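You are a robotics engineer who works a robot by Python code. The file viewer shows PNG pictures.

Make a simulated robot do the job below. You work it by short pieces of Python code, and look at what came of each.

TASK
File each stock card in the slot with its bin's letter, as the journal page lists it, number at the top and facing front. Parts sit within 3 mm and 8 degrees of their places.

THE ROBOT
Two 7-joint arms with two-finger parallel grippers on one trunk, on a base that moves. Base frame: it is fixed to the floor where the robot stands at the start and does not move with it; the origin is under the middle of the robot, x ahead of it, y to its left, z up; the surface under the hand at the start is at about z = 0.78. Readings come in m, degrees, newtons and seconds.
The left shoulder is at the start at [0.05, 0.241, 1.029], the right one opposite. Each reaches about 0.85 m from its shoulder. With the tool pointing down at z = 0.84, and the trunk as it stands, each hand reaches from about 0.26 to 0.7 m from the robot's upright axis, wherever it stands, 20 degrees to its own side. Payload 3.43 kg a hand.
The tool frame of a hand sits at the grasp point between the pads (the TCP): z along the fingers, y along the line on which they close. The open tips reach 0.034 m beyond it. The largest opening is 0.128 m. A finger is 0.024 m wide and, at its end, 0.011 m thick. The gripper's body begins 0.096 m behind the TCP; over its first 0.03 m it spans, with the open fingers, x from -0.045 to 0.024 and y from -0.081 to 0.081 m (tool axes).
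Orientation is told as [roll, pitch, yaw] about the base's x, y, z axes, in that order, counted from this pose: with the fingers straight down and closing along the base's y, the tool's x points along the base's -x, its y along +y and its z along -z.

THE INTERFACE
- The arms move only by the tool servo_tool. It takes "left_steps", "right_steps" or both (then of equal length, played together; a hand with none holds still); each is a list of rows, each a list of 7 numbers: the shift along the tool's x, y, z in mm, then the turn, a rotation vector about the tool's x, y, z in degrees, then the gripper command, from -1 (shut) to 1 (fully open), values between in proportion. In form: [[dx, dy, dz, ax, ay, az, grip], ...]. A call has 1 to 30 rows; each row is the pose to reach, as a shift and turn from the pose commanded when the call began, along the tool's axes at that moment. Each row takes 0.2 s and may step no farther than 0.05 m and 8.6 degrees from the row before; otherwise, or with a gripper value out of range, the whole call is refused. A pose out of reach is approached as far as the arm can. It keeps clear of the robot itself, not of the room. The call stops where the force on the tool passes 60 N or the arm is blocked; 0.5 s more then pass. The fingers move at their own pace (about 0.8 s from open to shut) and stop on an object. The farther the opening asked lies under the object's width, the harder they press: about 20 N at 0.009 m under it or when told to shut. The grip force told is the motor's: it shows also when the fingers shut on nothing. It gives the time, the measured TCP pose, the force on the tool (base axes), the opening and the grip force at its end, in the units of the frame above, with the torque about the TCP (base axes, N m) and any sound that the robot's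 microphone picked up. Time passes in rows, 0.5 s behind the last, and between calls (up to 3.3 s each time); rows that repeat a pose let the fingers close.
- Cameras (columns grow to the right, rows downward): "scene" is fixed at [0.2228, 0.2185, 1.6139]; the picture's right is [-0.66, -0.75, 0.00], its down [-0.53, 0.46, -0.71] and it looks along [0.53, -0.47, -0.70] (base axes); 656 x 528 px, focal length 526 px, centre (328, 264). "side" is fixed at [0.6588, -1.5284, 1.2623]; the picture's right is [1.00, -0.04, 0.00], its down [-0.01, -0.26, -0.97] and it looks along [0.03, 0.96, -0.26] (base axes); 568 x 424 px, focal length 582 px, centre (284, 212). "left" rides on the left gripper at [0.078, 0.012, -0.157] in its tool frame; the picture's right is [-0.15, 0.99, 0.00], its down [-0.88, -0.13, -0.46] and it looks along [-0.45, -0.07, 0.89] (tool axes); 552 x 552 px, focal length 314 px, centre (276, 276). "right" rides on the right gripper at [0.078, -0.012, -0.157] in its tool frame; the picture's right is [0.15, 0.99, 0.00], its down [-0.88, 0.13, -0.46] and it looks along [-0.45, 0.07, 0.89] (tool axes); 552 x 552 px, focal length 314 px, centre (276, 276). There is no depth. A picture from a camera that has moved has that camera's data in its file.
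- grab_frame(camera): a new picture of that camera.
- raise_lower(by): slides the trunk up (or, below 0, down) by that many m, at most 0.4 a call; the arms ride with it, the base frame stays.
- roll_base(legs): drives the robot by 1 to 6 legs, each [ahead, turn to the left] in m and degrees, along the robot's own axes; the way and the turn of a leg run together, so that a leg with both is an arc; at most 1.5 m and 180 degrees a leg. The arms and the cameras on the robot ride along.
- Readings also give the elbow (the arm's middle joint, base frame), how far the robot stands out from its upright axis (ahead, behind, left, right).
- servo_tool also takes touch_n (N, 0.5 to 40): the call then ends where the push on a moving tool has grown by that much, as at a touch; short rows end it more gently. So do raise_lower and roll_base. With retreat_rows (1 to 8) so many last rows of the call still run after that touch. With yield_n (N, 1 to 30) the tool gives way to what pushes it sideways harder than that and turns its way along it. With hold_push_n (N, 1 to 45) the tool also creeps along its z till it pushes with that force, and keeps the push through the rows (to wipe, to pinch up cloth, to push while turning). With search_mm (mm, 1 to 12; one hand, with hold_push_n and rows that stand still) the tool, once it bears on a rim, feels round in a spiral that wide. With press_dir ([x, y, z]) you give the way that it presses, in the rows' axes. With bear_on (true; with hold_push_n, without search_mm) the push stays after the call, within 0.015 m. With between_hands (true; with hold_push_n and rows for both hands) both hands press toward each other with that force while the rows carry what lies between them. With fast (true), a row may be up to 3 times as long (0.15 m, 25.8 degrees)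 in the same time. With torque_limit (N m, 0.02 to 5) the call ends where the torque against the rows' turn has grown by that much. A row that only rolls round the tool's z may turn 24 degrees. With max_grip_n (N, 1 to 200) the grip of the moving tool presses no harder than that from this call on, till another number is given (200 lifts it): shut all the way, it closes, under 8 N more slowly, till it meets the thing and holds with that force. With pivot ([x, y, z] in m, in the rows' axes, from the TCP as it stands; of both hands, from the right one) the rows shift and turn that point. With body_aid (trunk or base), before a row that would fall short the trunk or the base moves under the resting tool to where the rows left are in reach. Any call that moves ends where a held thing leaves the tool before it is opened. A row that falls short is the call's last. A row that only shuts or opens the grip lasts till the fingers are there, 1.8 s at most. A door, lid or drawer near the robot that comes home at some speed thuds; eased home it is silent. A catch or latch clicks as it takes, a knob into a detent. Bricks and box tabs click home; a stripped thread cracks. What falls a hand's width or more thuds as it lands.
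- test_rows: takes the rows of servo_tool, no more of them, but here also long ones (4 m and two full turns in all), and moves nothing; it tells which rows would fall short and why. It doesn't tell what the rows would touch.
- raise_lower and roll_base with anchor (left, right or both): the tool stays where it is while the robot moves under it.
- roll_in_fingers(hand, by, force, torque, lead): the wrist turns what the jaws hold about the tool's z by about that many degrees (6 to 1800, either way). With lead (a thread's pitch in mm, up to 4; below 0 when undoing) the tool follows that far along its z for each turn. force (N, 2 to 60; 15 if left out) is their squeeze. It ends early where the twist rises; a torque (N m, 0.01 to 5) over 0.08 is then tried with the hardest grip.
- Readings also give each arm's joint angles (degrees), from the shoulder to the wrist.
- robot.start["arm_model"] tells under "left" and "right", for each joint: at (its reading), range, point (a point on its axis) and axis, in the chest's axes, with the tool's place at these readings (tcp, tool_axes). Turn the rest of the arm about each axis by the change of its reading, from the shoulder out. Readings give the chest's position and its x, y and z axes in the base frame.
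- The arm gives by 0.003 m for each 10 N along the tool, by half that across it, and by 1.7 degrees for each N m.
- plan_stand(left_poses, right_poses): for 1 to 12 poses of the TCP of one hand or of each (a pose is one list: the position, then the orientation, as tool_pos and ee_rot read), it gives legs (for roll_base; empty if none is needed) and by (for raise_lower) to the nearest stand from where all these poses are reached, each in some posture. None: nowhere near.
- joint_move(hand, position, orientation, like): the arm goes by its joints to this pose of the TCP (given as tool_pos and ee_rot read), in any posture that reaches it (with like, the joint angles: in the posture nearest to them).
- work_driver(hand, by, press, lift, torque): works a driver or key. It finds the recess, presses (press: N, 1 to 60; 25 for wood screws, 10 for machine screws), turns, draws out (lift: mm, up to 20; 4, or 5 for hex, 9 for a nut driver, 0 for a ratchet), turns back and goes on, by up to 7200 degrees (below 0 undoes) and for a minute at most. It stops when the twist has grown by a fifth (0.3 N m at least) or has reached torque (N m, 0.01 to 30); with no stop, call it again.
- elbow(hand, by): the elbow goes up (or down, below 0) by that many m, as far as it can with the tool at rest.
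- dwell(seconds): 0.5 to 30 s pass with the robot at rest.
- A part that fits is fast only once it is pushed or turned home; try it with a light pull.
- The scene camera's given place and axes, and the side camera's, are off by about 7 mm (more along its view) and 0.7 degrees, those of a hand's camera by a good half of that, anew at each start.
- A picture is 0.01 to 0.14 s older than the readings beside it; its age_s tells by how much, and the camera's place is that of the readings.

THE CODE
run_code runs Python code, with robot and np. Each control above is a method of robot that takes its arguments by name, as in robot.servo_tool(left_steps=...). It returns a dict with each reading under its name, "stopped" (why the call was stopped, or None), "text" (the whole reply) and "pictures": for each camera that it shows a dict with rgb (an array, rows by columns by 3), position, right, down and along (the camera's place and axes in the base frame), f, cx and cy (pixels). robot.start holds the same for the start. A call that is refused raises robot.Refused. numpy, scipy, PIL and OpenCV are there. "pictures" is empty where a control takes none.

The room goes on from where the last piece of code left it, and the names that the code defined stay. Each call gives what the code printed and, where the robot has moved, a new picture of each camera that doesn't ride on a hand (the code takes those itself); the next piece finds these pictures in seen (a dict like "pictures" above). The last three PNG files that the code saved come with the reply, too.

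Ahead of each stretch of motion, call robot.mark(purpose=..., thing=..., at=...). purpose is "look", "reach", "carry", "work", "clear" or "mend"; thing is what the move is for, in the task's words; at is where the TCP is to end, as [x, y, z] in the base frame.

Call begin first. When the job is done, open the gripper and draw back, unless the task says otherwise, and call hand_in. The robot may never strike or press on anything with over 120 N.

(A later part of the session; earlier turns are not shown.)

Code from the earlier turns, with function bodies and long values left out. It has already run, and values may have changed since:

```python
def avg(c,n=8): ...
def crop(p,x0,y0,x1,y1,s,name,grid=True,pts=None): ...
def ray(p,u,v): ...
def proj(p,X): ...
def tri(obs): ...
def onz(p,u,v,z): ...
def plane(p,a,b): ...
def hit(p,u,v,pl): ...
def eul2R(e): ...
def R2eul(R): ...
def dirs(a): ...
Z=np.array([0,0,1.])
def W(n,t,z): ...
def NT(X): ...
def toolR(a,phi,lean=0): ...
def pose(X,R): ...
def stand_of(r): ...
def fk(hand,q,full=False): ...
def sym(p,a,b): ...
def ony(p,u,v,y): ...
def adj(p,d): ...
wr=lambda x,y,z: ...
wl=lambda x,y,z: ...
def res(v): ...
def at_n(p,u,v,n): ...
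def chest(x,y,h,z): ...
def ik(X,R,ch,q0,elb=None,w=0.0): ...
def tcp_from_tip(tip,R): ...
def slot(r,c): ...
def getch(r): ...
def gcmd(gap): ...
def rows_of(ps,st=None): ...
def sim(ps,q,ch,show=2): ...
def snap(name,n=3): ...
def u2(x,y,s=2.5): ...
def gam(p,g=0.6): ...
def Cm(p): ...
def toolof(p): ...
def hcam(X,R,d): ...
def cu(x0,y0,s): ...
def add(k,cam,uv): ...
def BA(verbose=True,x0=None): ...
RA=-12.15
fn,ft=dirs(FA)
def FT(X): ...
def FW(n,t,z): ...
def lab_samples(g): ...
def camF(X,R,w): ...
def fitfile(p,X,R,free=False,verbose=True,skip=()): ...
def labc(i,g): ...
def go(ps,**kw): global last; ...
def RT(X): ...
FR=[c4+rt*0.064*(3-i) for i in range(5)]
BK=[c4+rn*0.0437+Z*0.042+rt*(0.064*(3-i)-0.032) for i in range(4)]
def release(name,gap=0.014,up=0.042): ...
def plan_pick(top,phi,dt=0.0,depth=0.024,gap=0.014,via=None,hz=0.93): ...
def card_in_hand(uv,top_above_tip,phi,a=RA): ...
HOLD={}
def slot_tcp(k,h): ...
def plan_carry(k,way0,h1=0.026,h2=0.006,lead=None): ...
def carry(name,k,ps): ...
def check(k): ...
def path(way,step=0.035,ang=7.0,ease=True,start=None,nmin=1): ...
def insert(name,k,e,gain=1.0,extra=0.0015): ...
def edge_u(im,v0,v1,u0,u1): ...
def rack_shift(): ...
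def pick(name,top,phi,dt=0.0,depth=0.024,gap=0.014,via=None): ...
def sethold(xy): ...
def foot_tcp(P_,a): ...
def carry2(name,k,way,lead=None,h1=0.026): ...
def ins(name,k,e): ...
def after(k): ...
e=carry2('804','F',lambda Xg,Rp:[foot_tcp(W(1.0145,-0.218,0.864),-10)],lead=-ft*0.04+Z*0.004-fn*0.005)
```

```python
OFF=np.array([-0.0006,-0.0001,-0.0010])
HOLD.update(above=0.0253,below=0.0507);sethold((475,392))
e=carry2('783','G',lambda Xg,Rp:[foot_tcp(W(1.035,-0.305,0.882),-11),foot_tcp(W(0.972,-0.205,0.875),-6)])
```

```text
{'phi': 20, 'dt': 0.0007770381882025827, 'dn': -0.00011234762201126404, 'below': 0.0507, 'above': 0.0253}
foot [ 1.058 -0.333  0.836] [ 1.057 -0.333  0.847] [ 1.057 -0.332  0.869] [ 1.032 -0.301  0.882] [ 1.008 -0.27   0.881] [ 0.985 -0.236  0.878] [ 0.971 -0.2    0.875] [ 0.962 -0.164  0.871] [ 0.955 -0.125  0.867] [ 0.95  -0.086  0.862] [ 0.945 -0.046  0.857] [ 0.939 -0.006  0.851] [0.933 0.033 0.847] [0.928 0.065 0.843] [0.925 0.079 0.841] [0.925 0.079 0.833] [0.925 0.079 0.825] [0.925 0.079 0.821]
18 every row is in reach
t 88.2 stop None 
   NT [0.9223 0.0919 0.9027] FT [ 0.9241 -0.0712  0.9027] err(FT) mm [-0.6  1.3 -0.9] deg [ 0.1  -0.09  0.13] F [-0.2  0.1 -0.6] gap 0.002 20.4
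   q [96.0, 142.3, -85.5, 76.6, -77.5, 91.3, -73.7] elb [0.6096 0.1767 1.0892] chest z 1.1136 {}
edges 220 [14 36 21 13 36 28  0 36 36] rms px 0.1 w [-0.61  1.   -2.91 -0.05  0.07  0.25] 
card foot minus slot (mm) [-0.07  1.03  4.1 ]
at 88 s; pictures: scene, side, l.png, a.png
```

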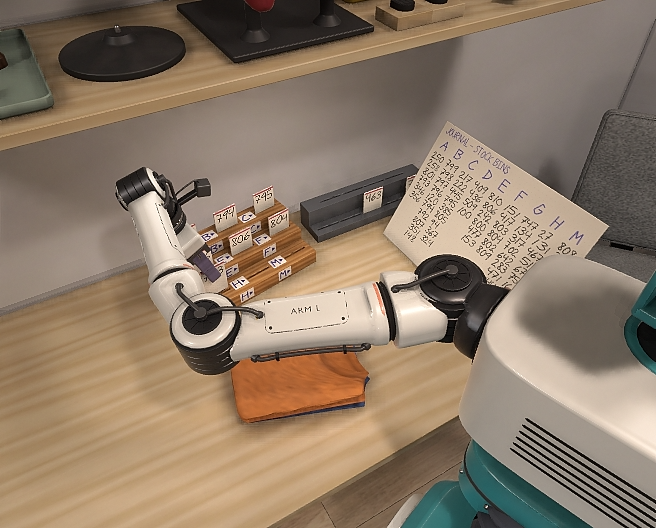

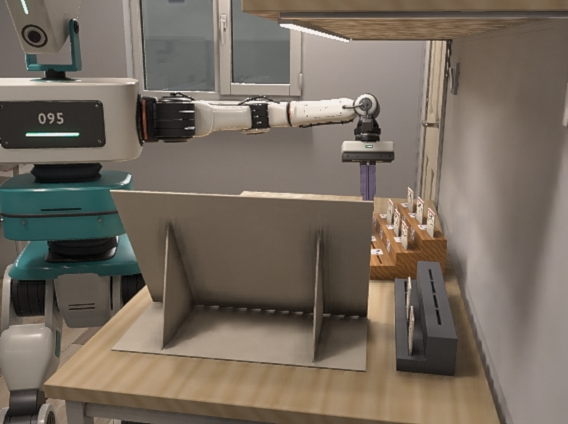

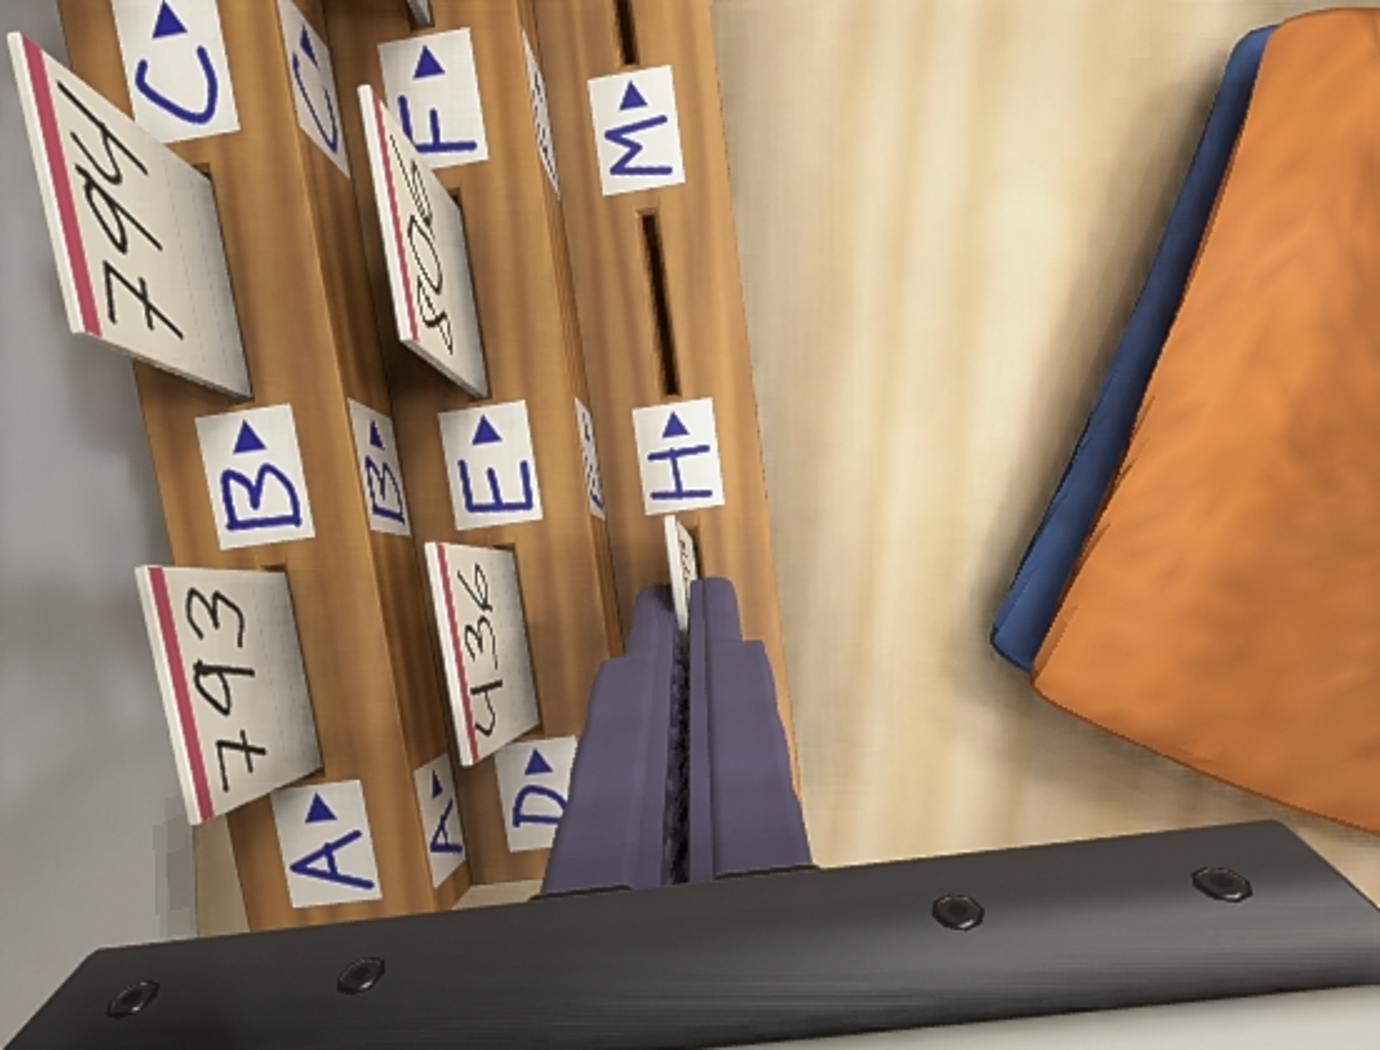

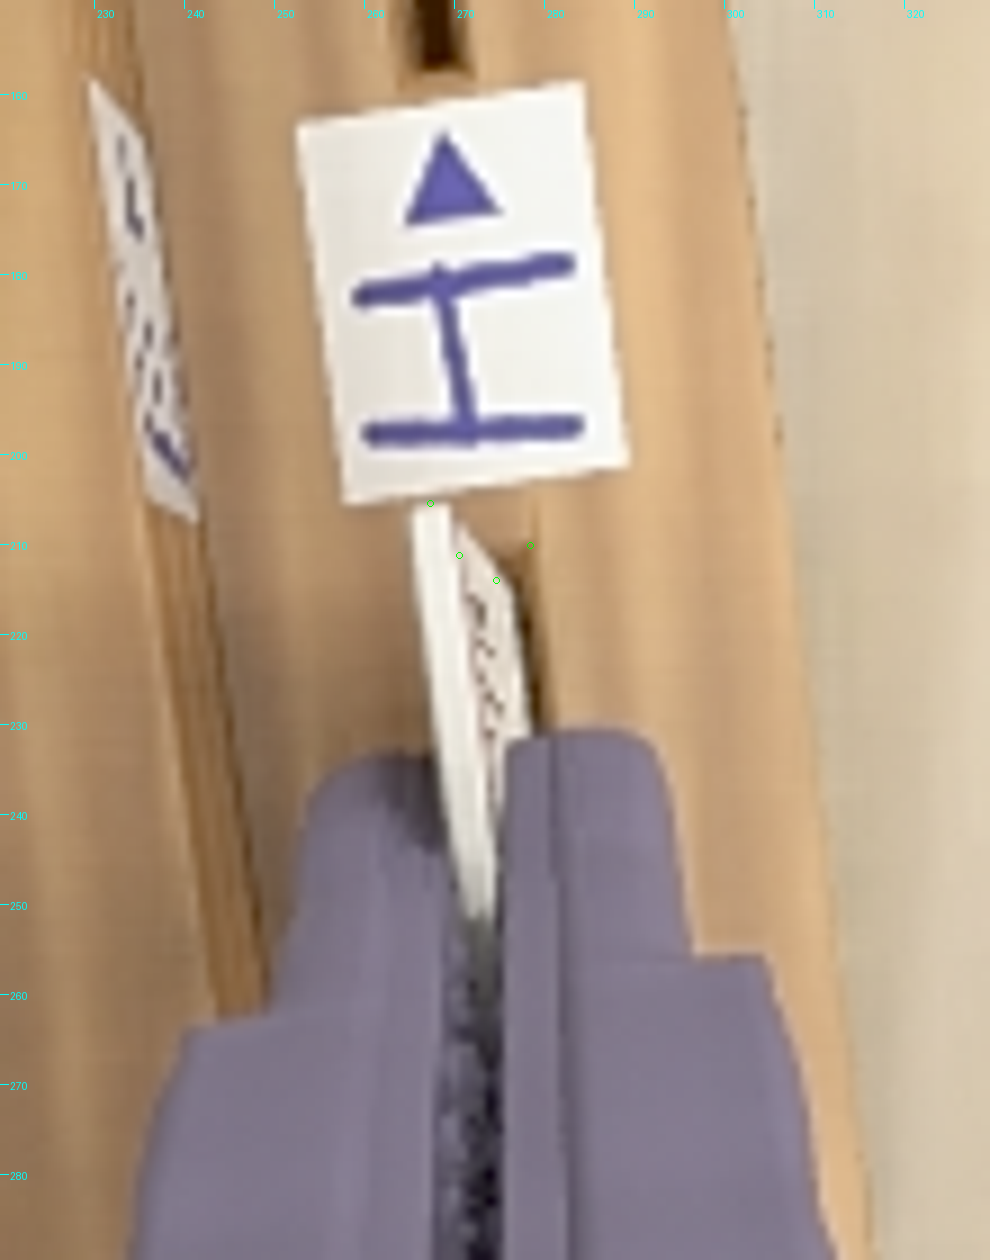

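```python
e2=insert('783','G',np.array([e[0],e[1]*0.3,(e[2]+0.006)/2]),extra=0.001)
```

```text
t 90.4 stop None 
   NT [0.9229 0.0908 0.8736] FT [ 0.9245 -0.0724  0.8736] err(FT) mm [-0.3  0.4  0. ] deg [0.1 0.  0.1] F [ 0.4 -0.2 -0.8] gap 0.002 19.5
   q [98.4, 142.5, -90.0, 76.5, -78.6, 88.1, -74.7] elb [0.6092 0.1742 1.0774] chest z 1.1136 {}
edges 180 [ 8 36 11 15 36 12  0 36 26] rms px 0.11 w [-0.37 -0.32 -2.03 -0.03  0.12  0.25] 
card foot minus slot (mm) [  0.18  -0.57 -25.08]
at 90 s; pictures: scene, side, l.png, a.png
```

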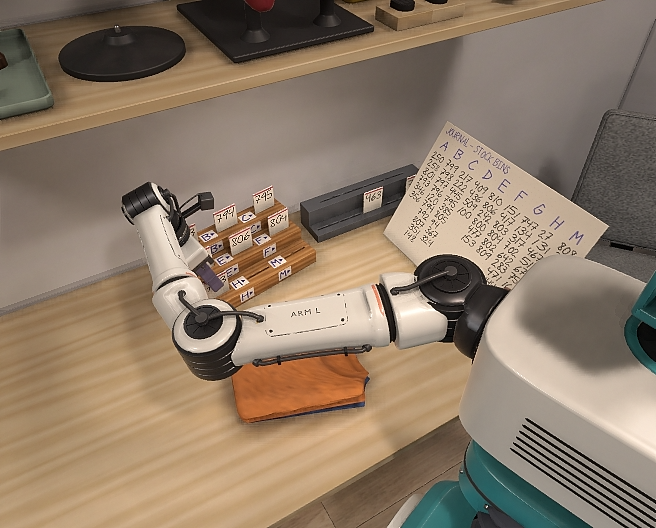

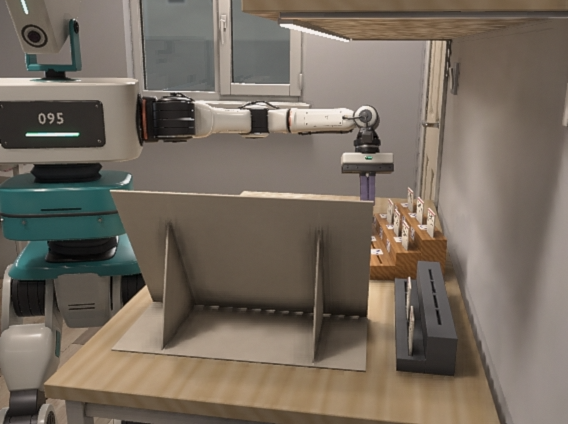

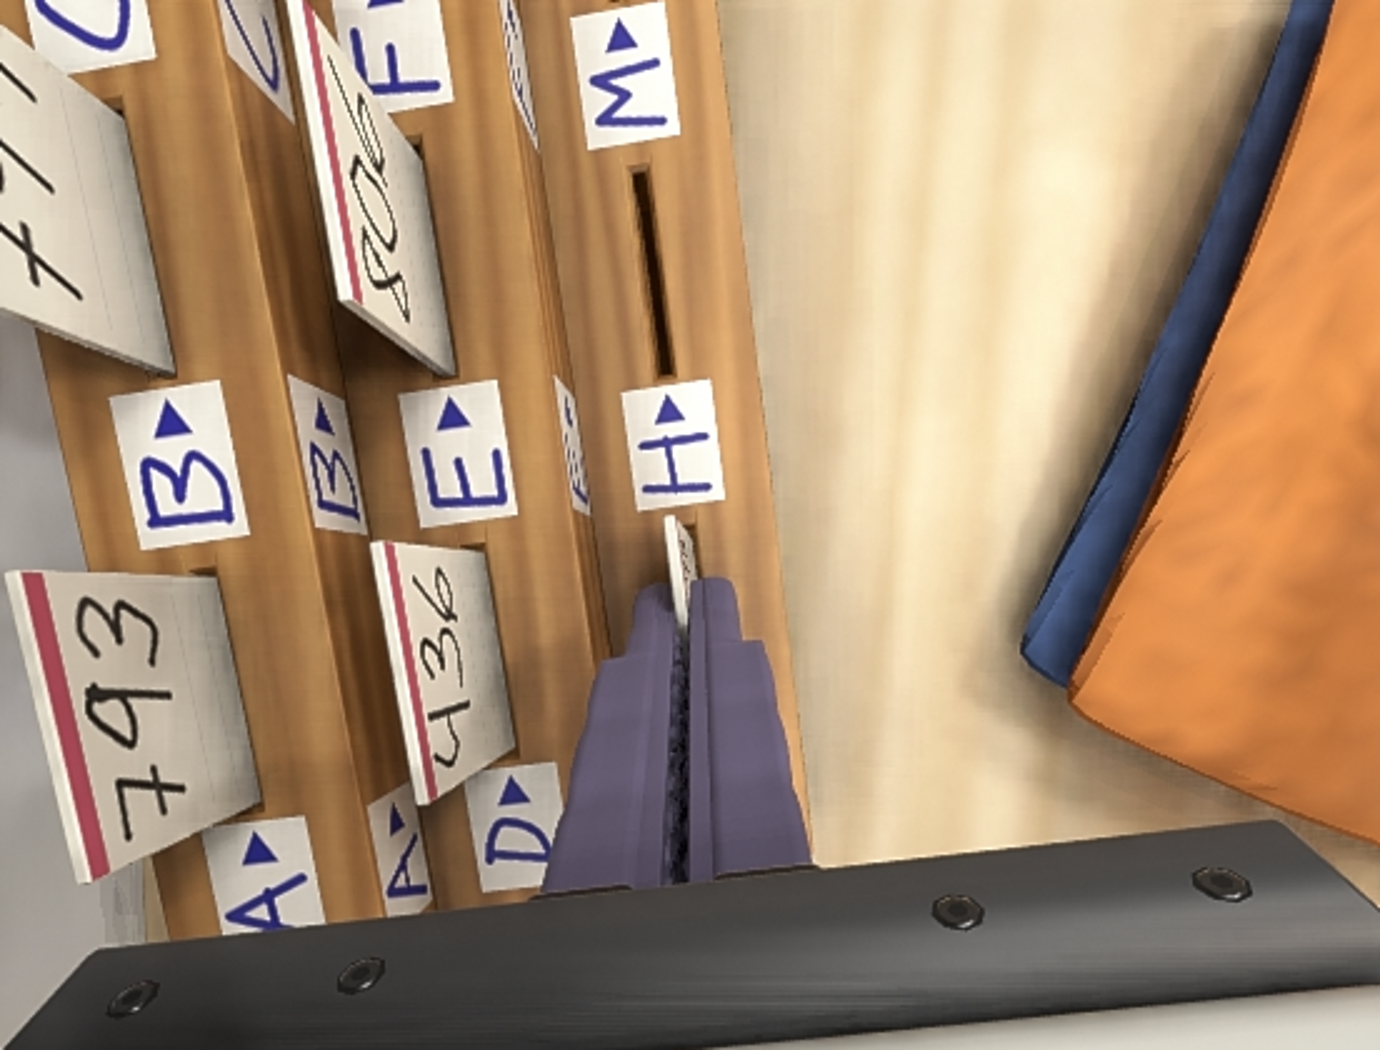

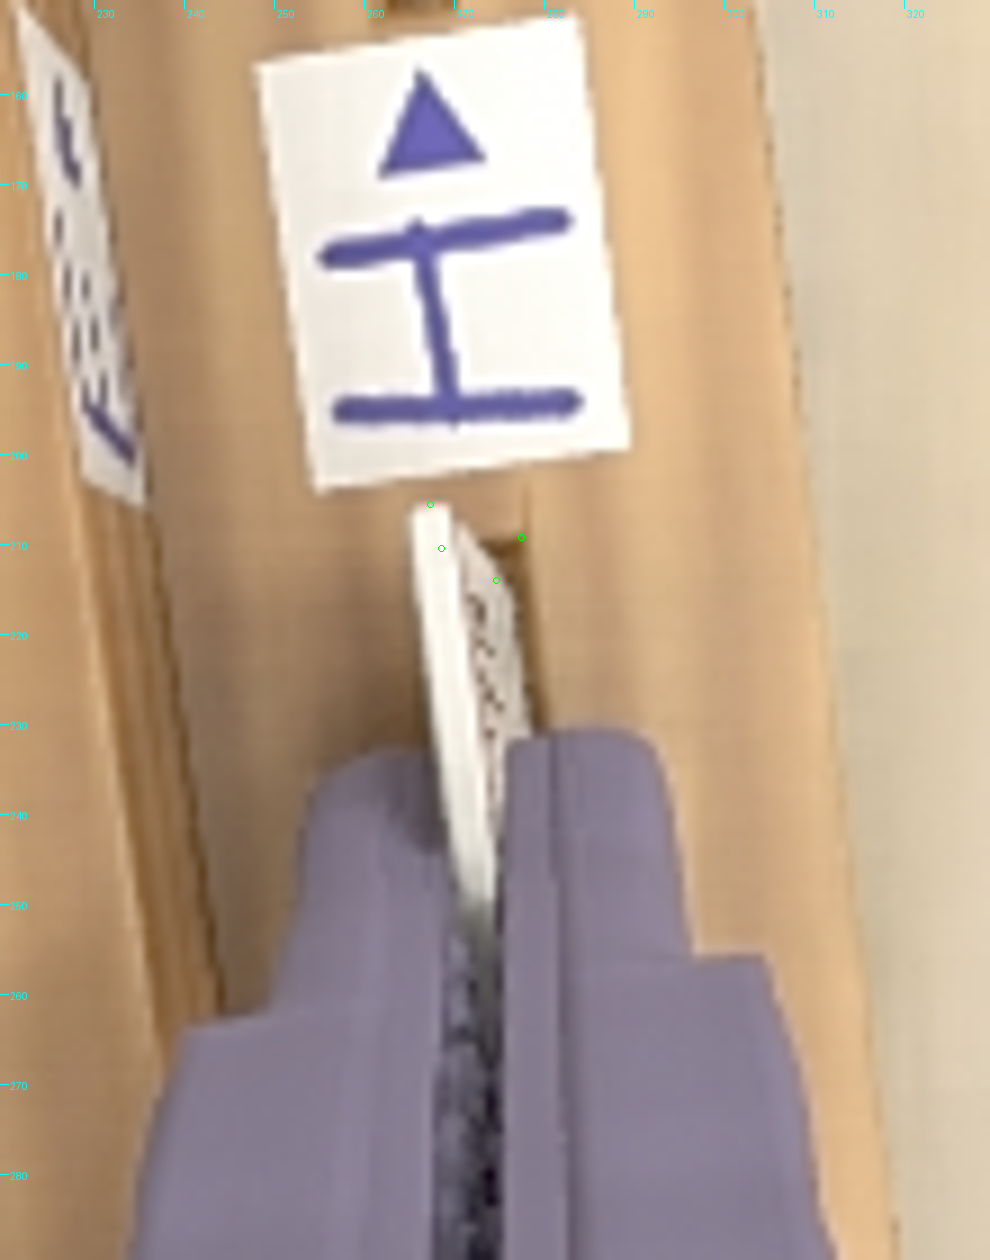

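```python
release('783',up=0.042);after('G')
pick('behind the journal',FR[4],35,dt=0.006,gap=0.012,via=[(tcp_from_tip(W(0.965,-0.17,0.900),toolR(-5,28)),toolR(-5,28),gcmd(.012)),(tcp_from_tip(W(1.011,-0.33,0.902),toolR(-11,34)),toolR(-11,34),gcmd(.012))])
Sn=avg('scene',3);crop(gam(Sn,.8),330,110,460,230,8,'c.png')
```

```text
t 92.1 stop None 
   NT [0.9224 0.0908 0.9149] FT [ 0.9241 -0.0723  0.9149] err(FT) mm [-0.7  0.5 -0.7] deg [ 0.3  -0.09  0.03] F [ 0.  -0.1  0.6] gap 0.014 0.0
   q [95.0, 142.0, -83.6, 76.5, -77.0, 92.7, -73.1] elb [0.61   0.1778 1.0961] chest z 1.1147 {}
edges 255 [17 36 33 10 36 33 18 36 36] rms px 0.2 w [-1.03  0.77 -1.41  0.03  0.09  0.23] 
rack shift mm at t=-0.52, -0.22: 2.86 0.81
tips [0.927 0.056 0.886] [0.932 0.016 0.889] [ 0.937 -0.023  0.893] [ 0.944 -0.061  0.896] [ 0.951 -0.1    0.898] [ 0.958 -0.138  0.899] [ 0.966 -0.177  0.9  ] [ 0.978 -0.214  0.901] [ 0.992 -0.252  0.901] [ 1.004 -0.289  0.901] [ 1.011 -0.328  0.902] [ 1.013 -0.366  0.902] [ 1.015 -0.406  0.9  ] [ 1.015 -0.444  0.898] [ 1.015 -0.474  0.888] [ 1.015 -0.487  0.881] [ 1.015 -0.487  0.869] [ 1.015 -0.487  0.854] [ 1.015 -0.487  0.843] [ 1.015 -0.487  0.838] [ 1.015 -0.487  0.838]
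t 97.2 stop None 
   NT [ 1.0143 -0.4679  0.8659] FT [ 0.9165 -0.6386  0.8659] err(FT) mm [-0.9 -0.8 -0.5] deg [ 0.2  -0.04  0.15] F [-1.6 -0.   0.1] gap 0.0021 20.5
   q [87.7, 71.0, -101.7, 47.5, -52.7, 56.0, -54.6] elb [ 0.8012 -0.1297  1.1098] chest z 1.1207 {}
{'phi': 35, 'dt': -0.006, 'dn': 0.0, 'below': np.float64(0.05154883049417418), 'above': np.float64(0.02445116950582582)}
scene noise 1.0836815535388025
at 97 s; pictures: scene, side, l.png, a.png, c.png
```

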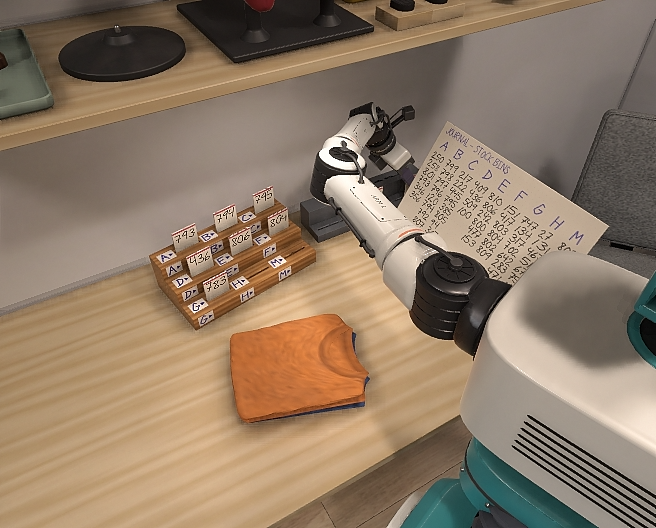

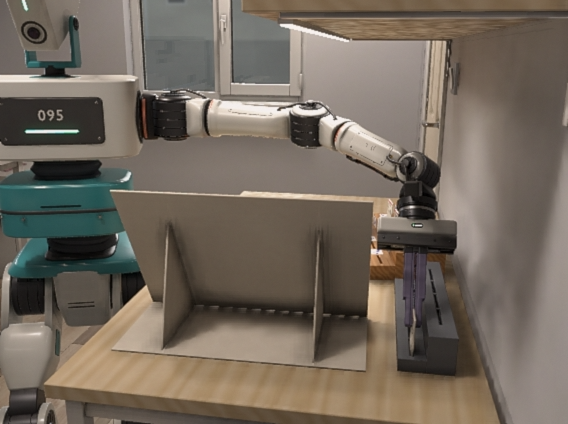

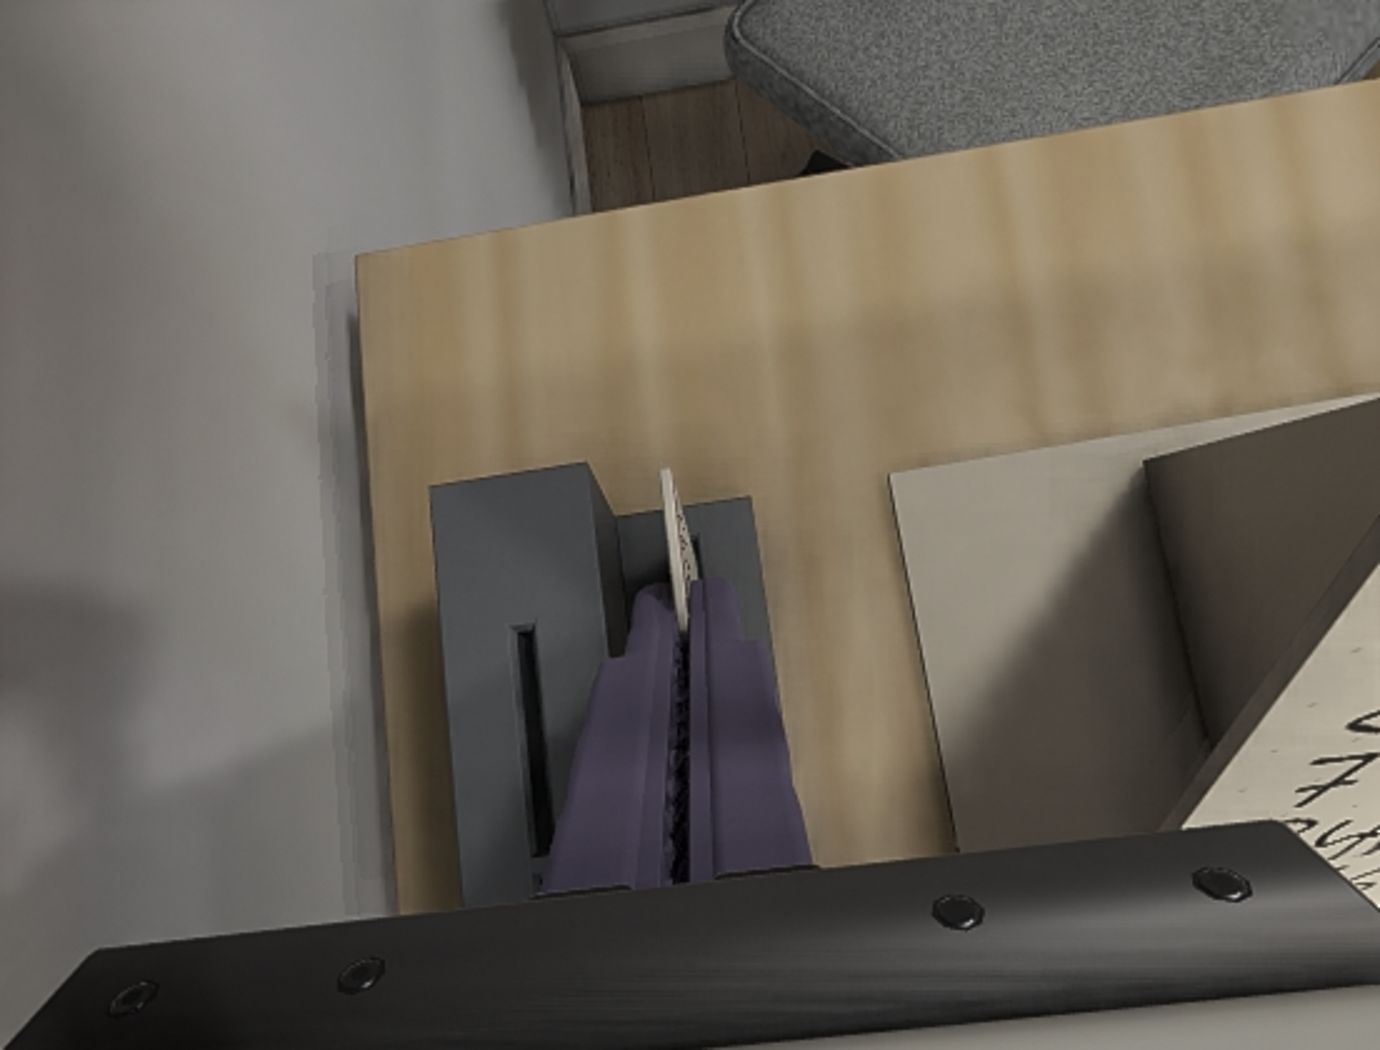

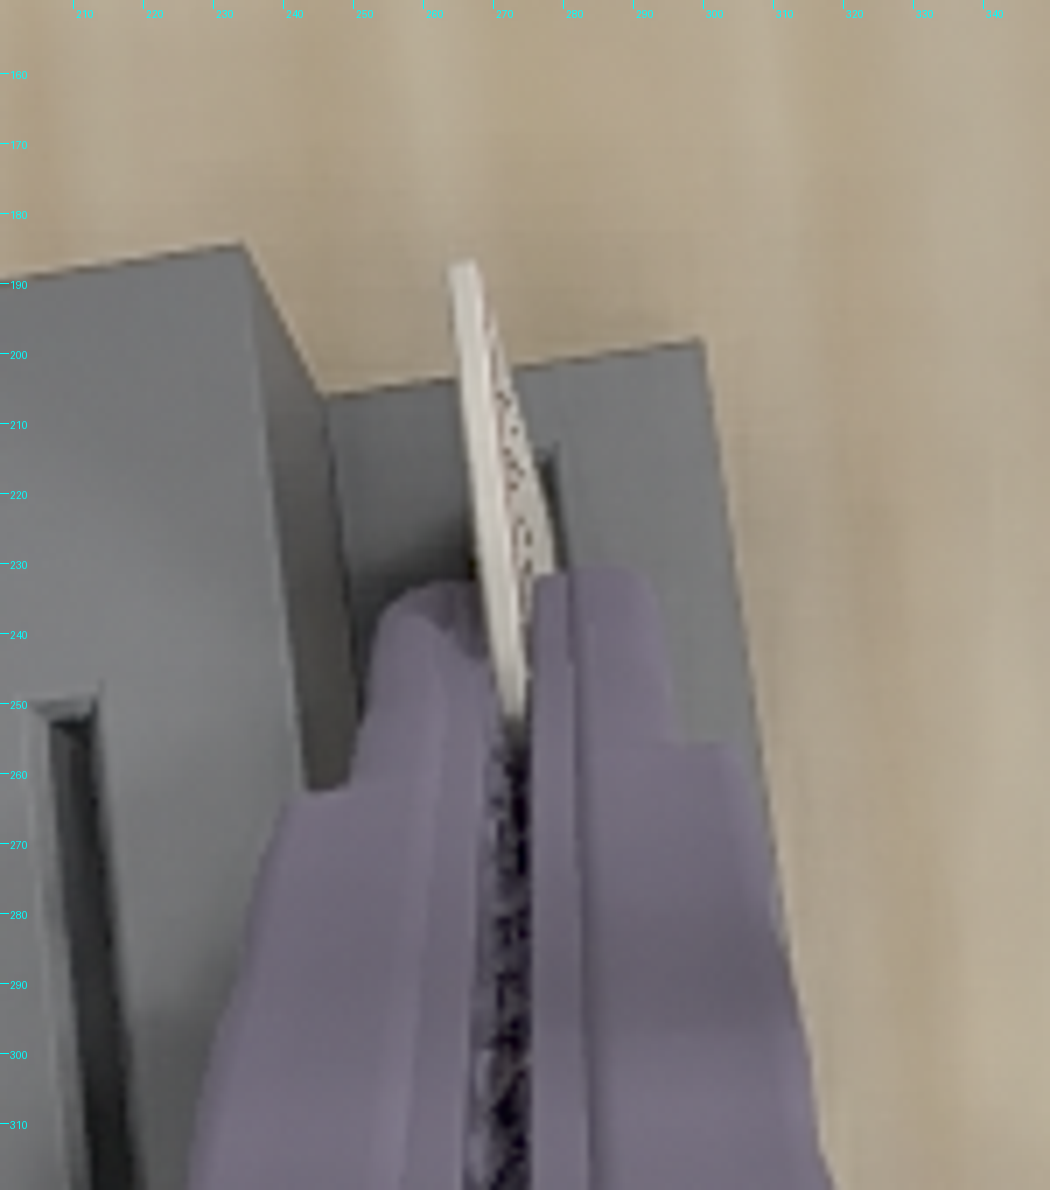

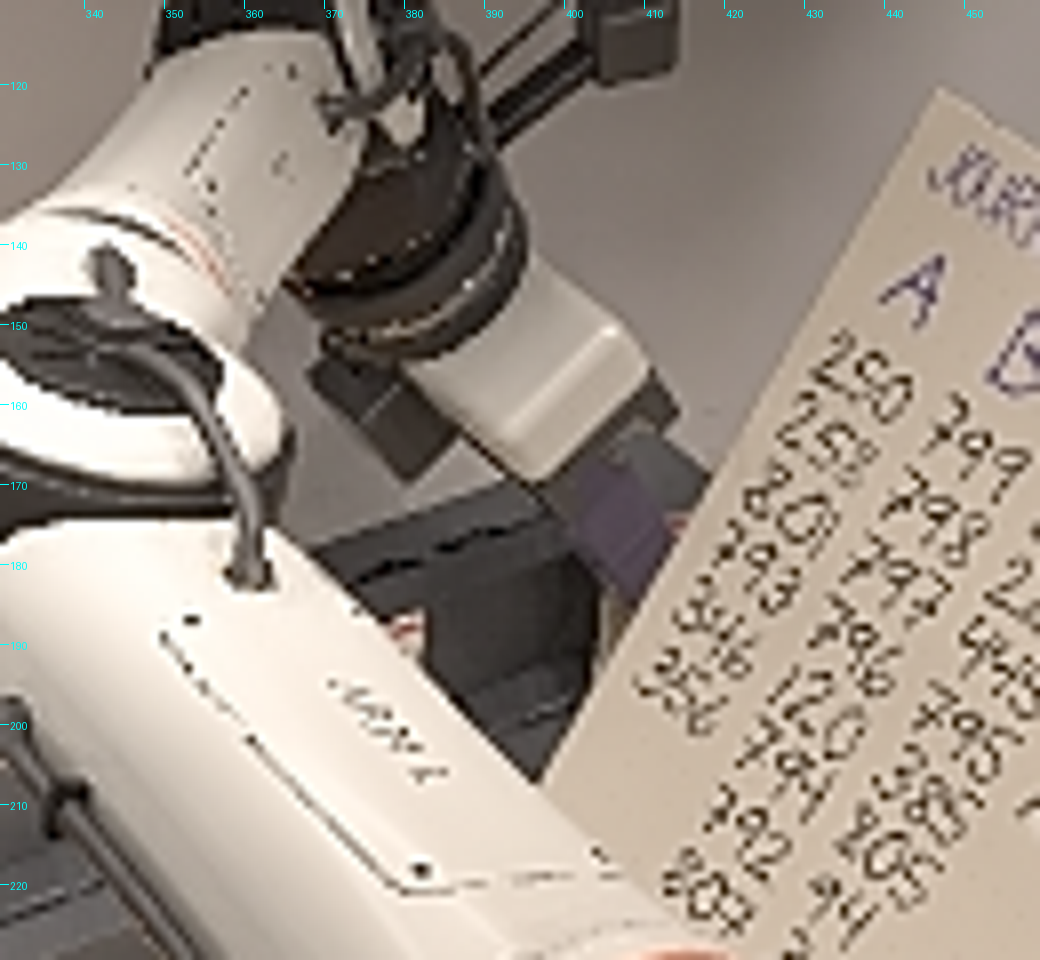

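```python
rack_shift()
HOLD.update(above=0.0243,below=0.0517);sethold((461,262))
e=carry2('755','H',lambda Xg,Rp:[foot_tcp(W(1.0145,-0.465,0.868),RA),foot_tcp(W(1.012,-0.39,0.886),-11.5),foot_tcp(W(0.968,-0.21,0.868),-5)])
Sn=avg('scene',4);crop(gam(Sn,.9),205,215,300,300,12,'c.png')
```

```text
rack shift mm at t=-0.52, -0.22: 4.23 0.87
{'phi': 35, 'dt': -0.006223972829691806, 'dn': 0.0002658292603946166, 'below': 0.0517, 'above': 0.0243}
foot [ 1.014 -0.487  0.793] [ 1.014 -0.487  0.804] [ 1.014 -0.486  0.827] [ 1.014 -0.469  0.864] [ 1.014 -0.439  0.879] [ 1.012 -0.397  0.886] [ 1.008 -0.359  0.885] [ 0.999 -0.322  0.882] [ 0.988 -0.285  0.878] [ 0.976 -0.247  0.873] [ 0.968 -0.21   0.868] [ 0.963 -0.172  0.863] [ 0.958 -0.133  0.857] [ 0.954 -0.095  0.852] [ 0.949 -0.057  0.846] [ 0.944 -0.026  0.843] [ 0.941 -0.012  0.841] [ 0.941 -0.012  0.833] [ 0.941 -0.012  0.825] [ 0.941 -0.012  0.821]
20 every row is in reach
t 101.6 stop None 
   NT [0.938  0.0062 0.8999] FT [ 0.9246 -0.1584  0.8999] err(FT) mm [ 0.3 -0.8 -0.7] deg [0.3  0.08 0.04] F [-0.3  1.9 -0.8] gap 0.0022 20.3
   q [109.3, 141.0, -88.1, 79.9, -74.6, 89.0, -68.8] elb [0.6205 0.1591 1.0423] chest z 1.1164 {}
edges 135 [ 0 20 36  0 13 33  0  0 33] rms px 0.27 w [ 0.76 -0.27 -2.67 -0.02  0.19  0.17] 
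card foot minus slot (mm) [ 1.17 -0.2   4.34]
scene noise 1.0848046660040787
at 102 s; pictures: scene, side, l.png, a.png, c.png
```

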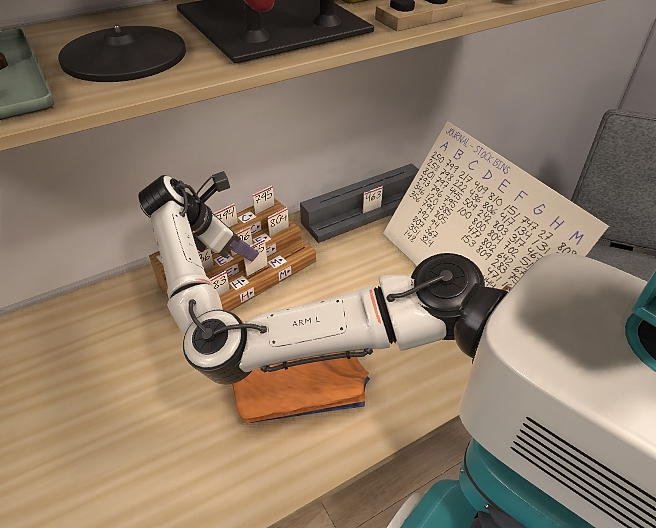

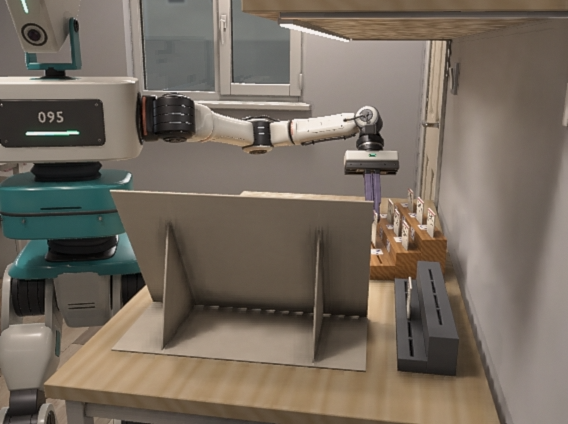

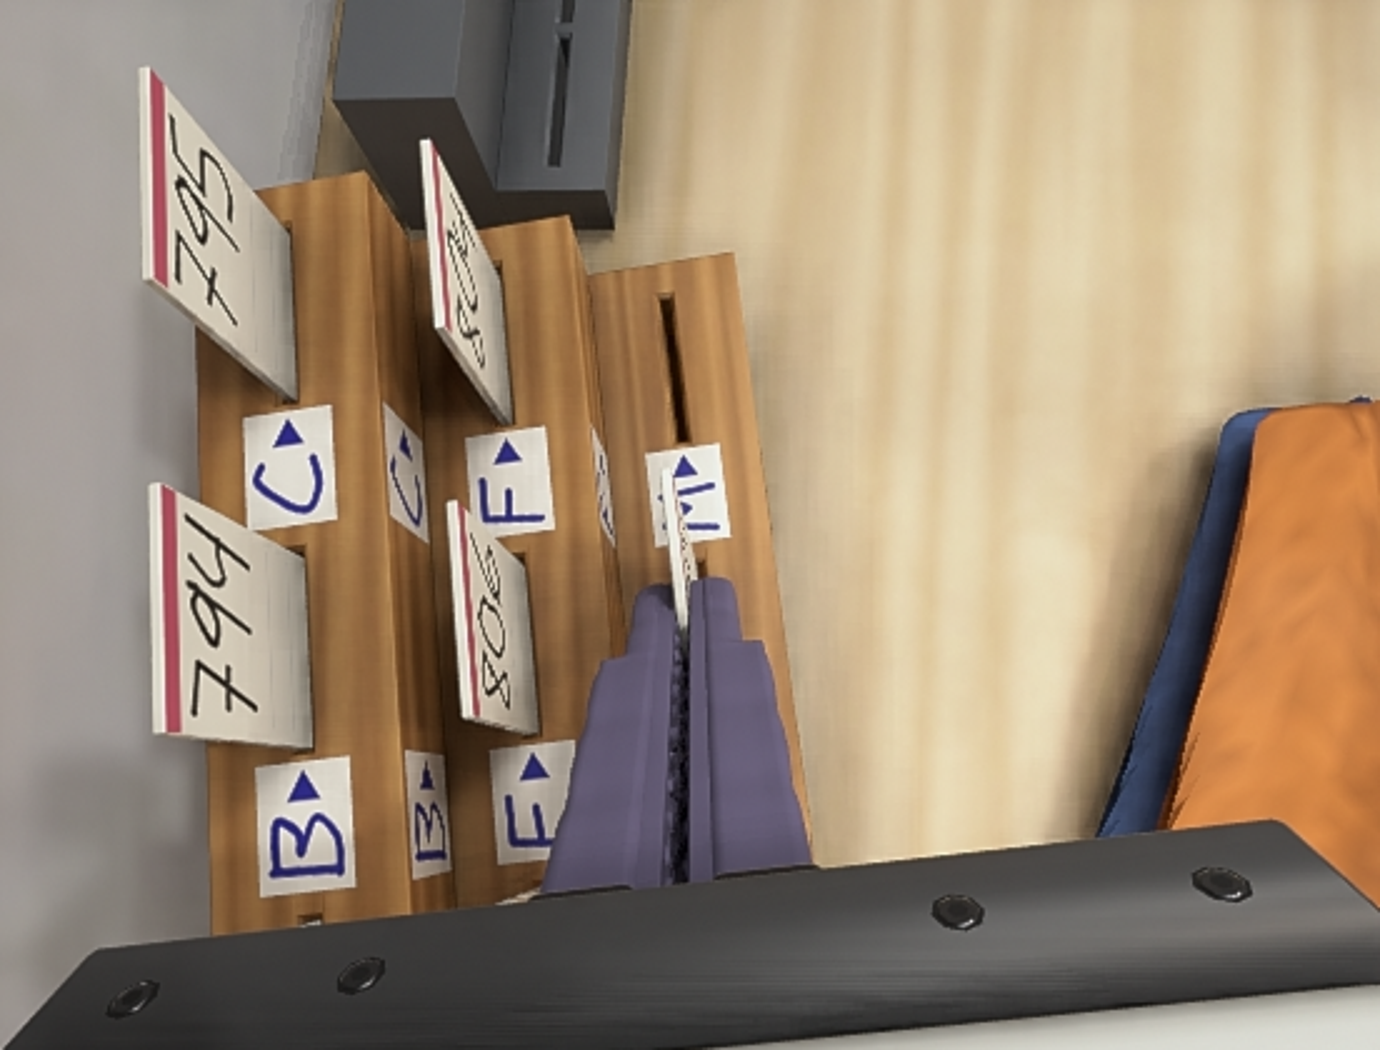

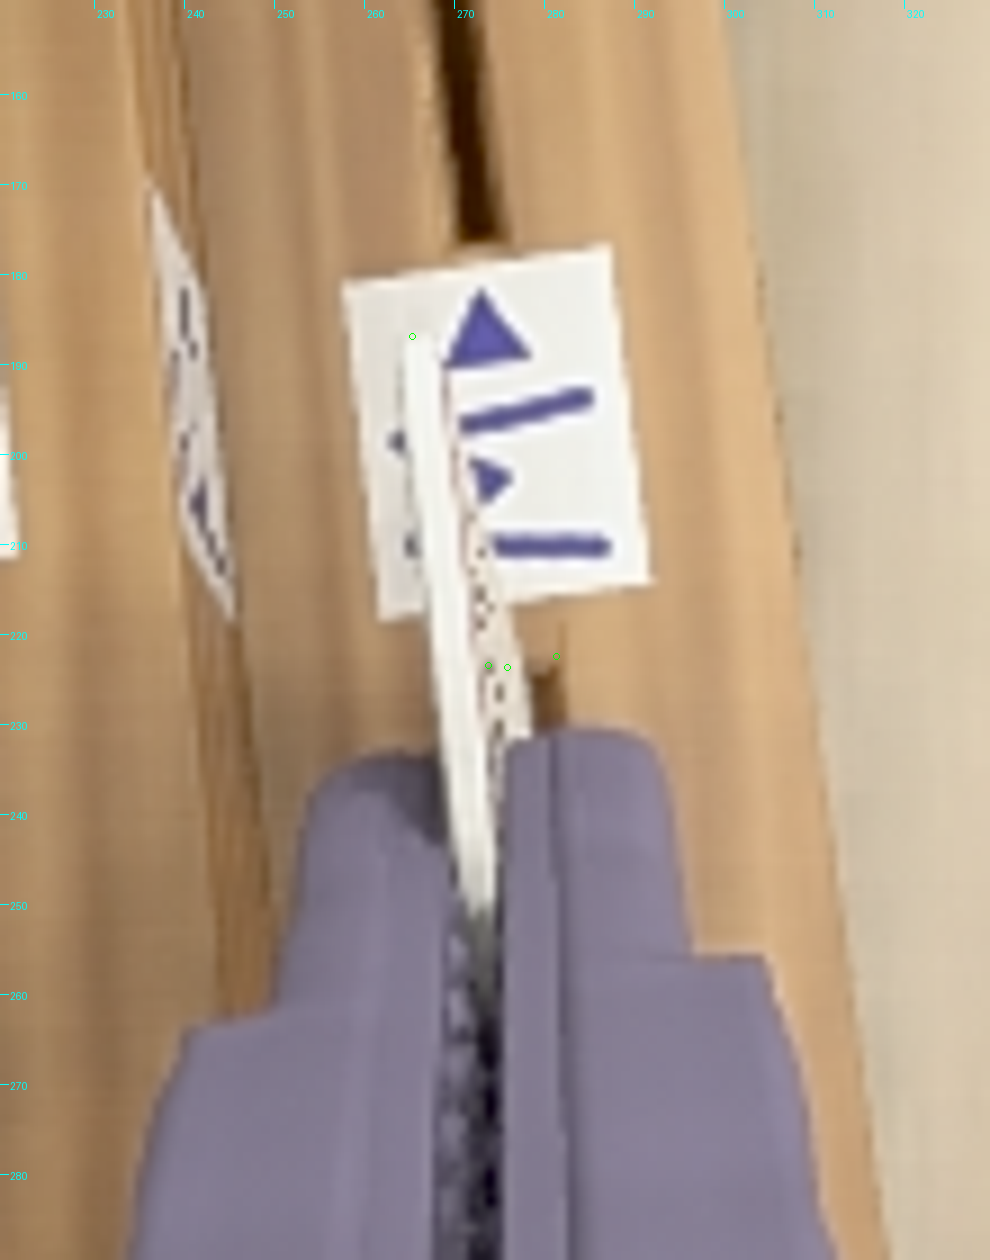

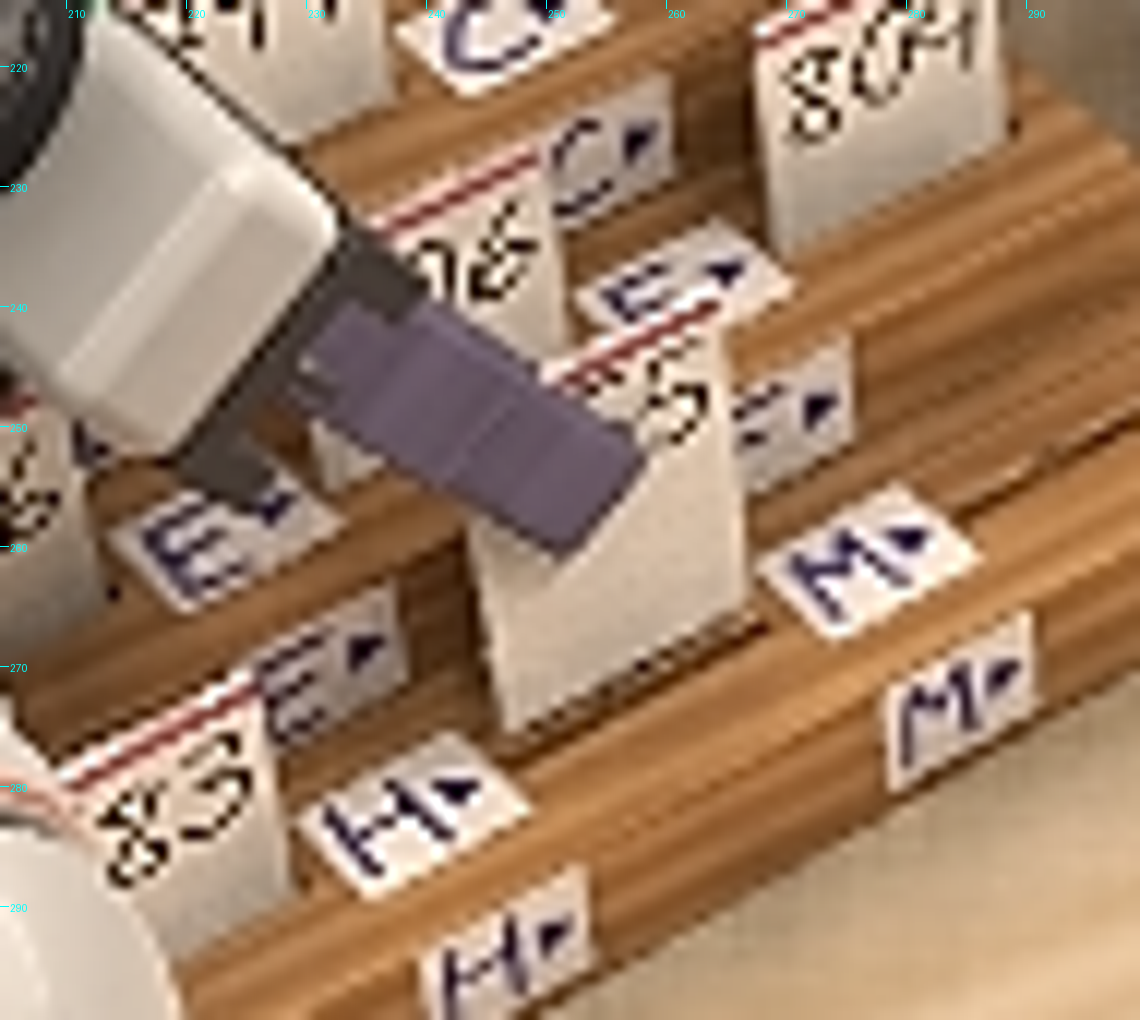

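```python
e2=insert('755','H',np.array([e[0]*0.55,e[1],(e[2]+0.006)/2]),extra=0.0012)
```

```text
t 103.7 stop None 
   NT [0.9365 0.0068 0.8692] FT [ 0.9232 -0.1575  0.8692] err(FT) mm [-0.5 -0.  -1. ] deg [0.3 0.  0.1] F [-0.1  0.8  0.9] gap 0.0022 19.9
   q [111.3, 142.1, -92.4, 79.7, -75.6, 86.1, -70.9] elb [0.6129 0.1637 1.0306] chest z 1.1164 {}
edges 144 [ 0 19 36  0 23 32  0  0 34] rms px 0.1 w [-0.35 -0.2  -1.2  -0.02  0.16  0.22] 
card foot minus slot (mm) [ -0.52   0.07 -24.56]
at 104 s; pictures: scene, side, l.png, a.png
```

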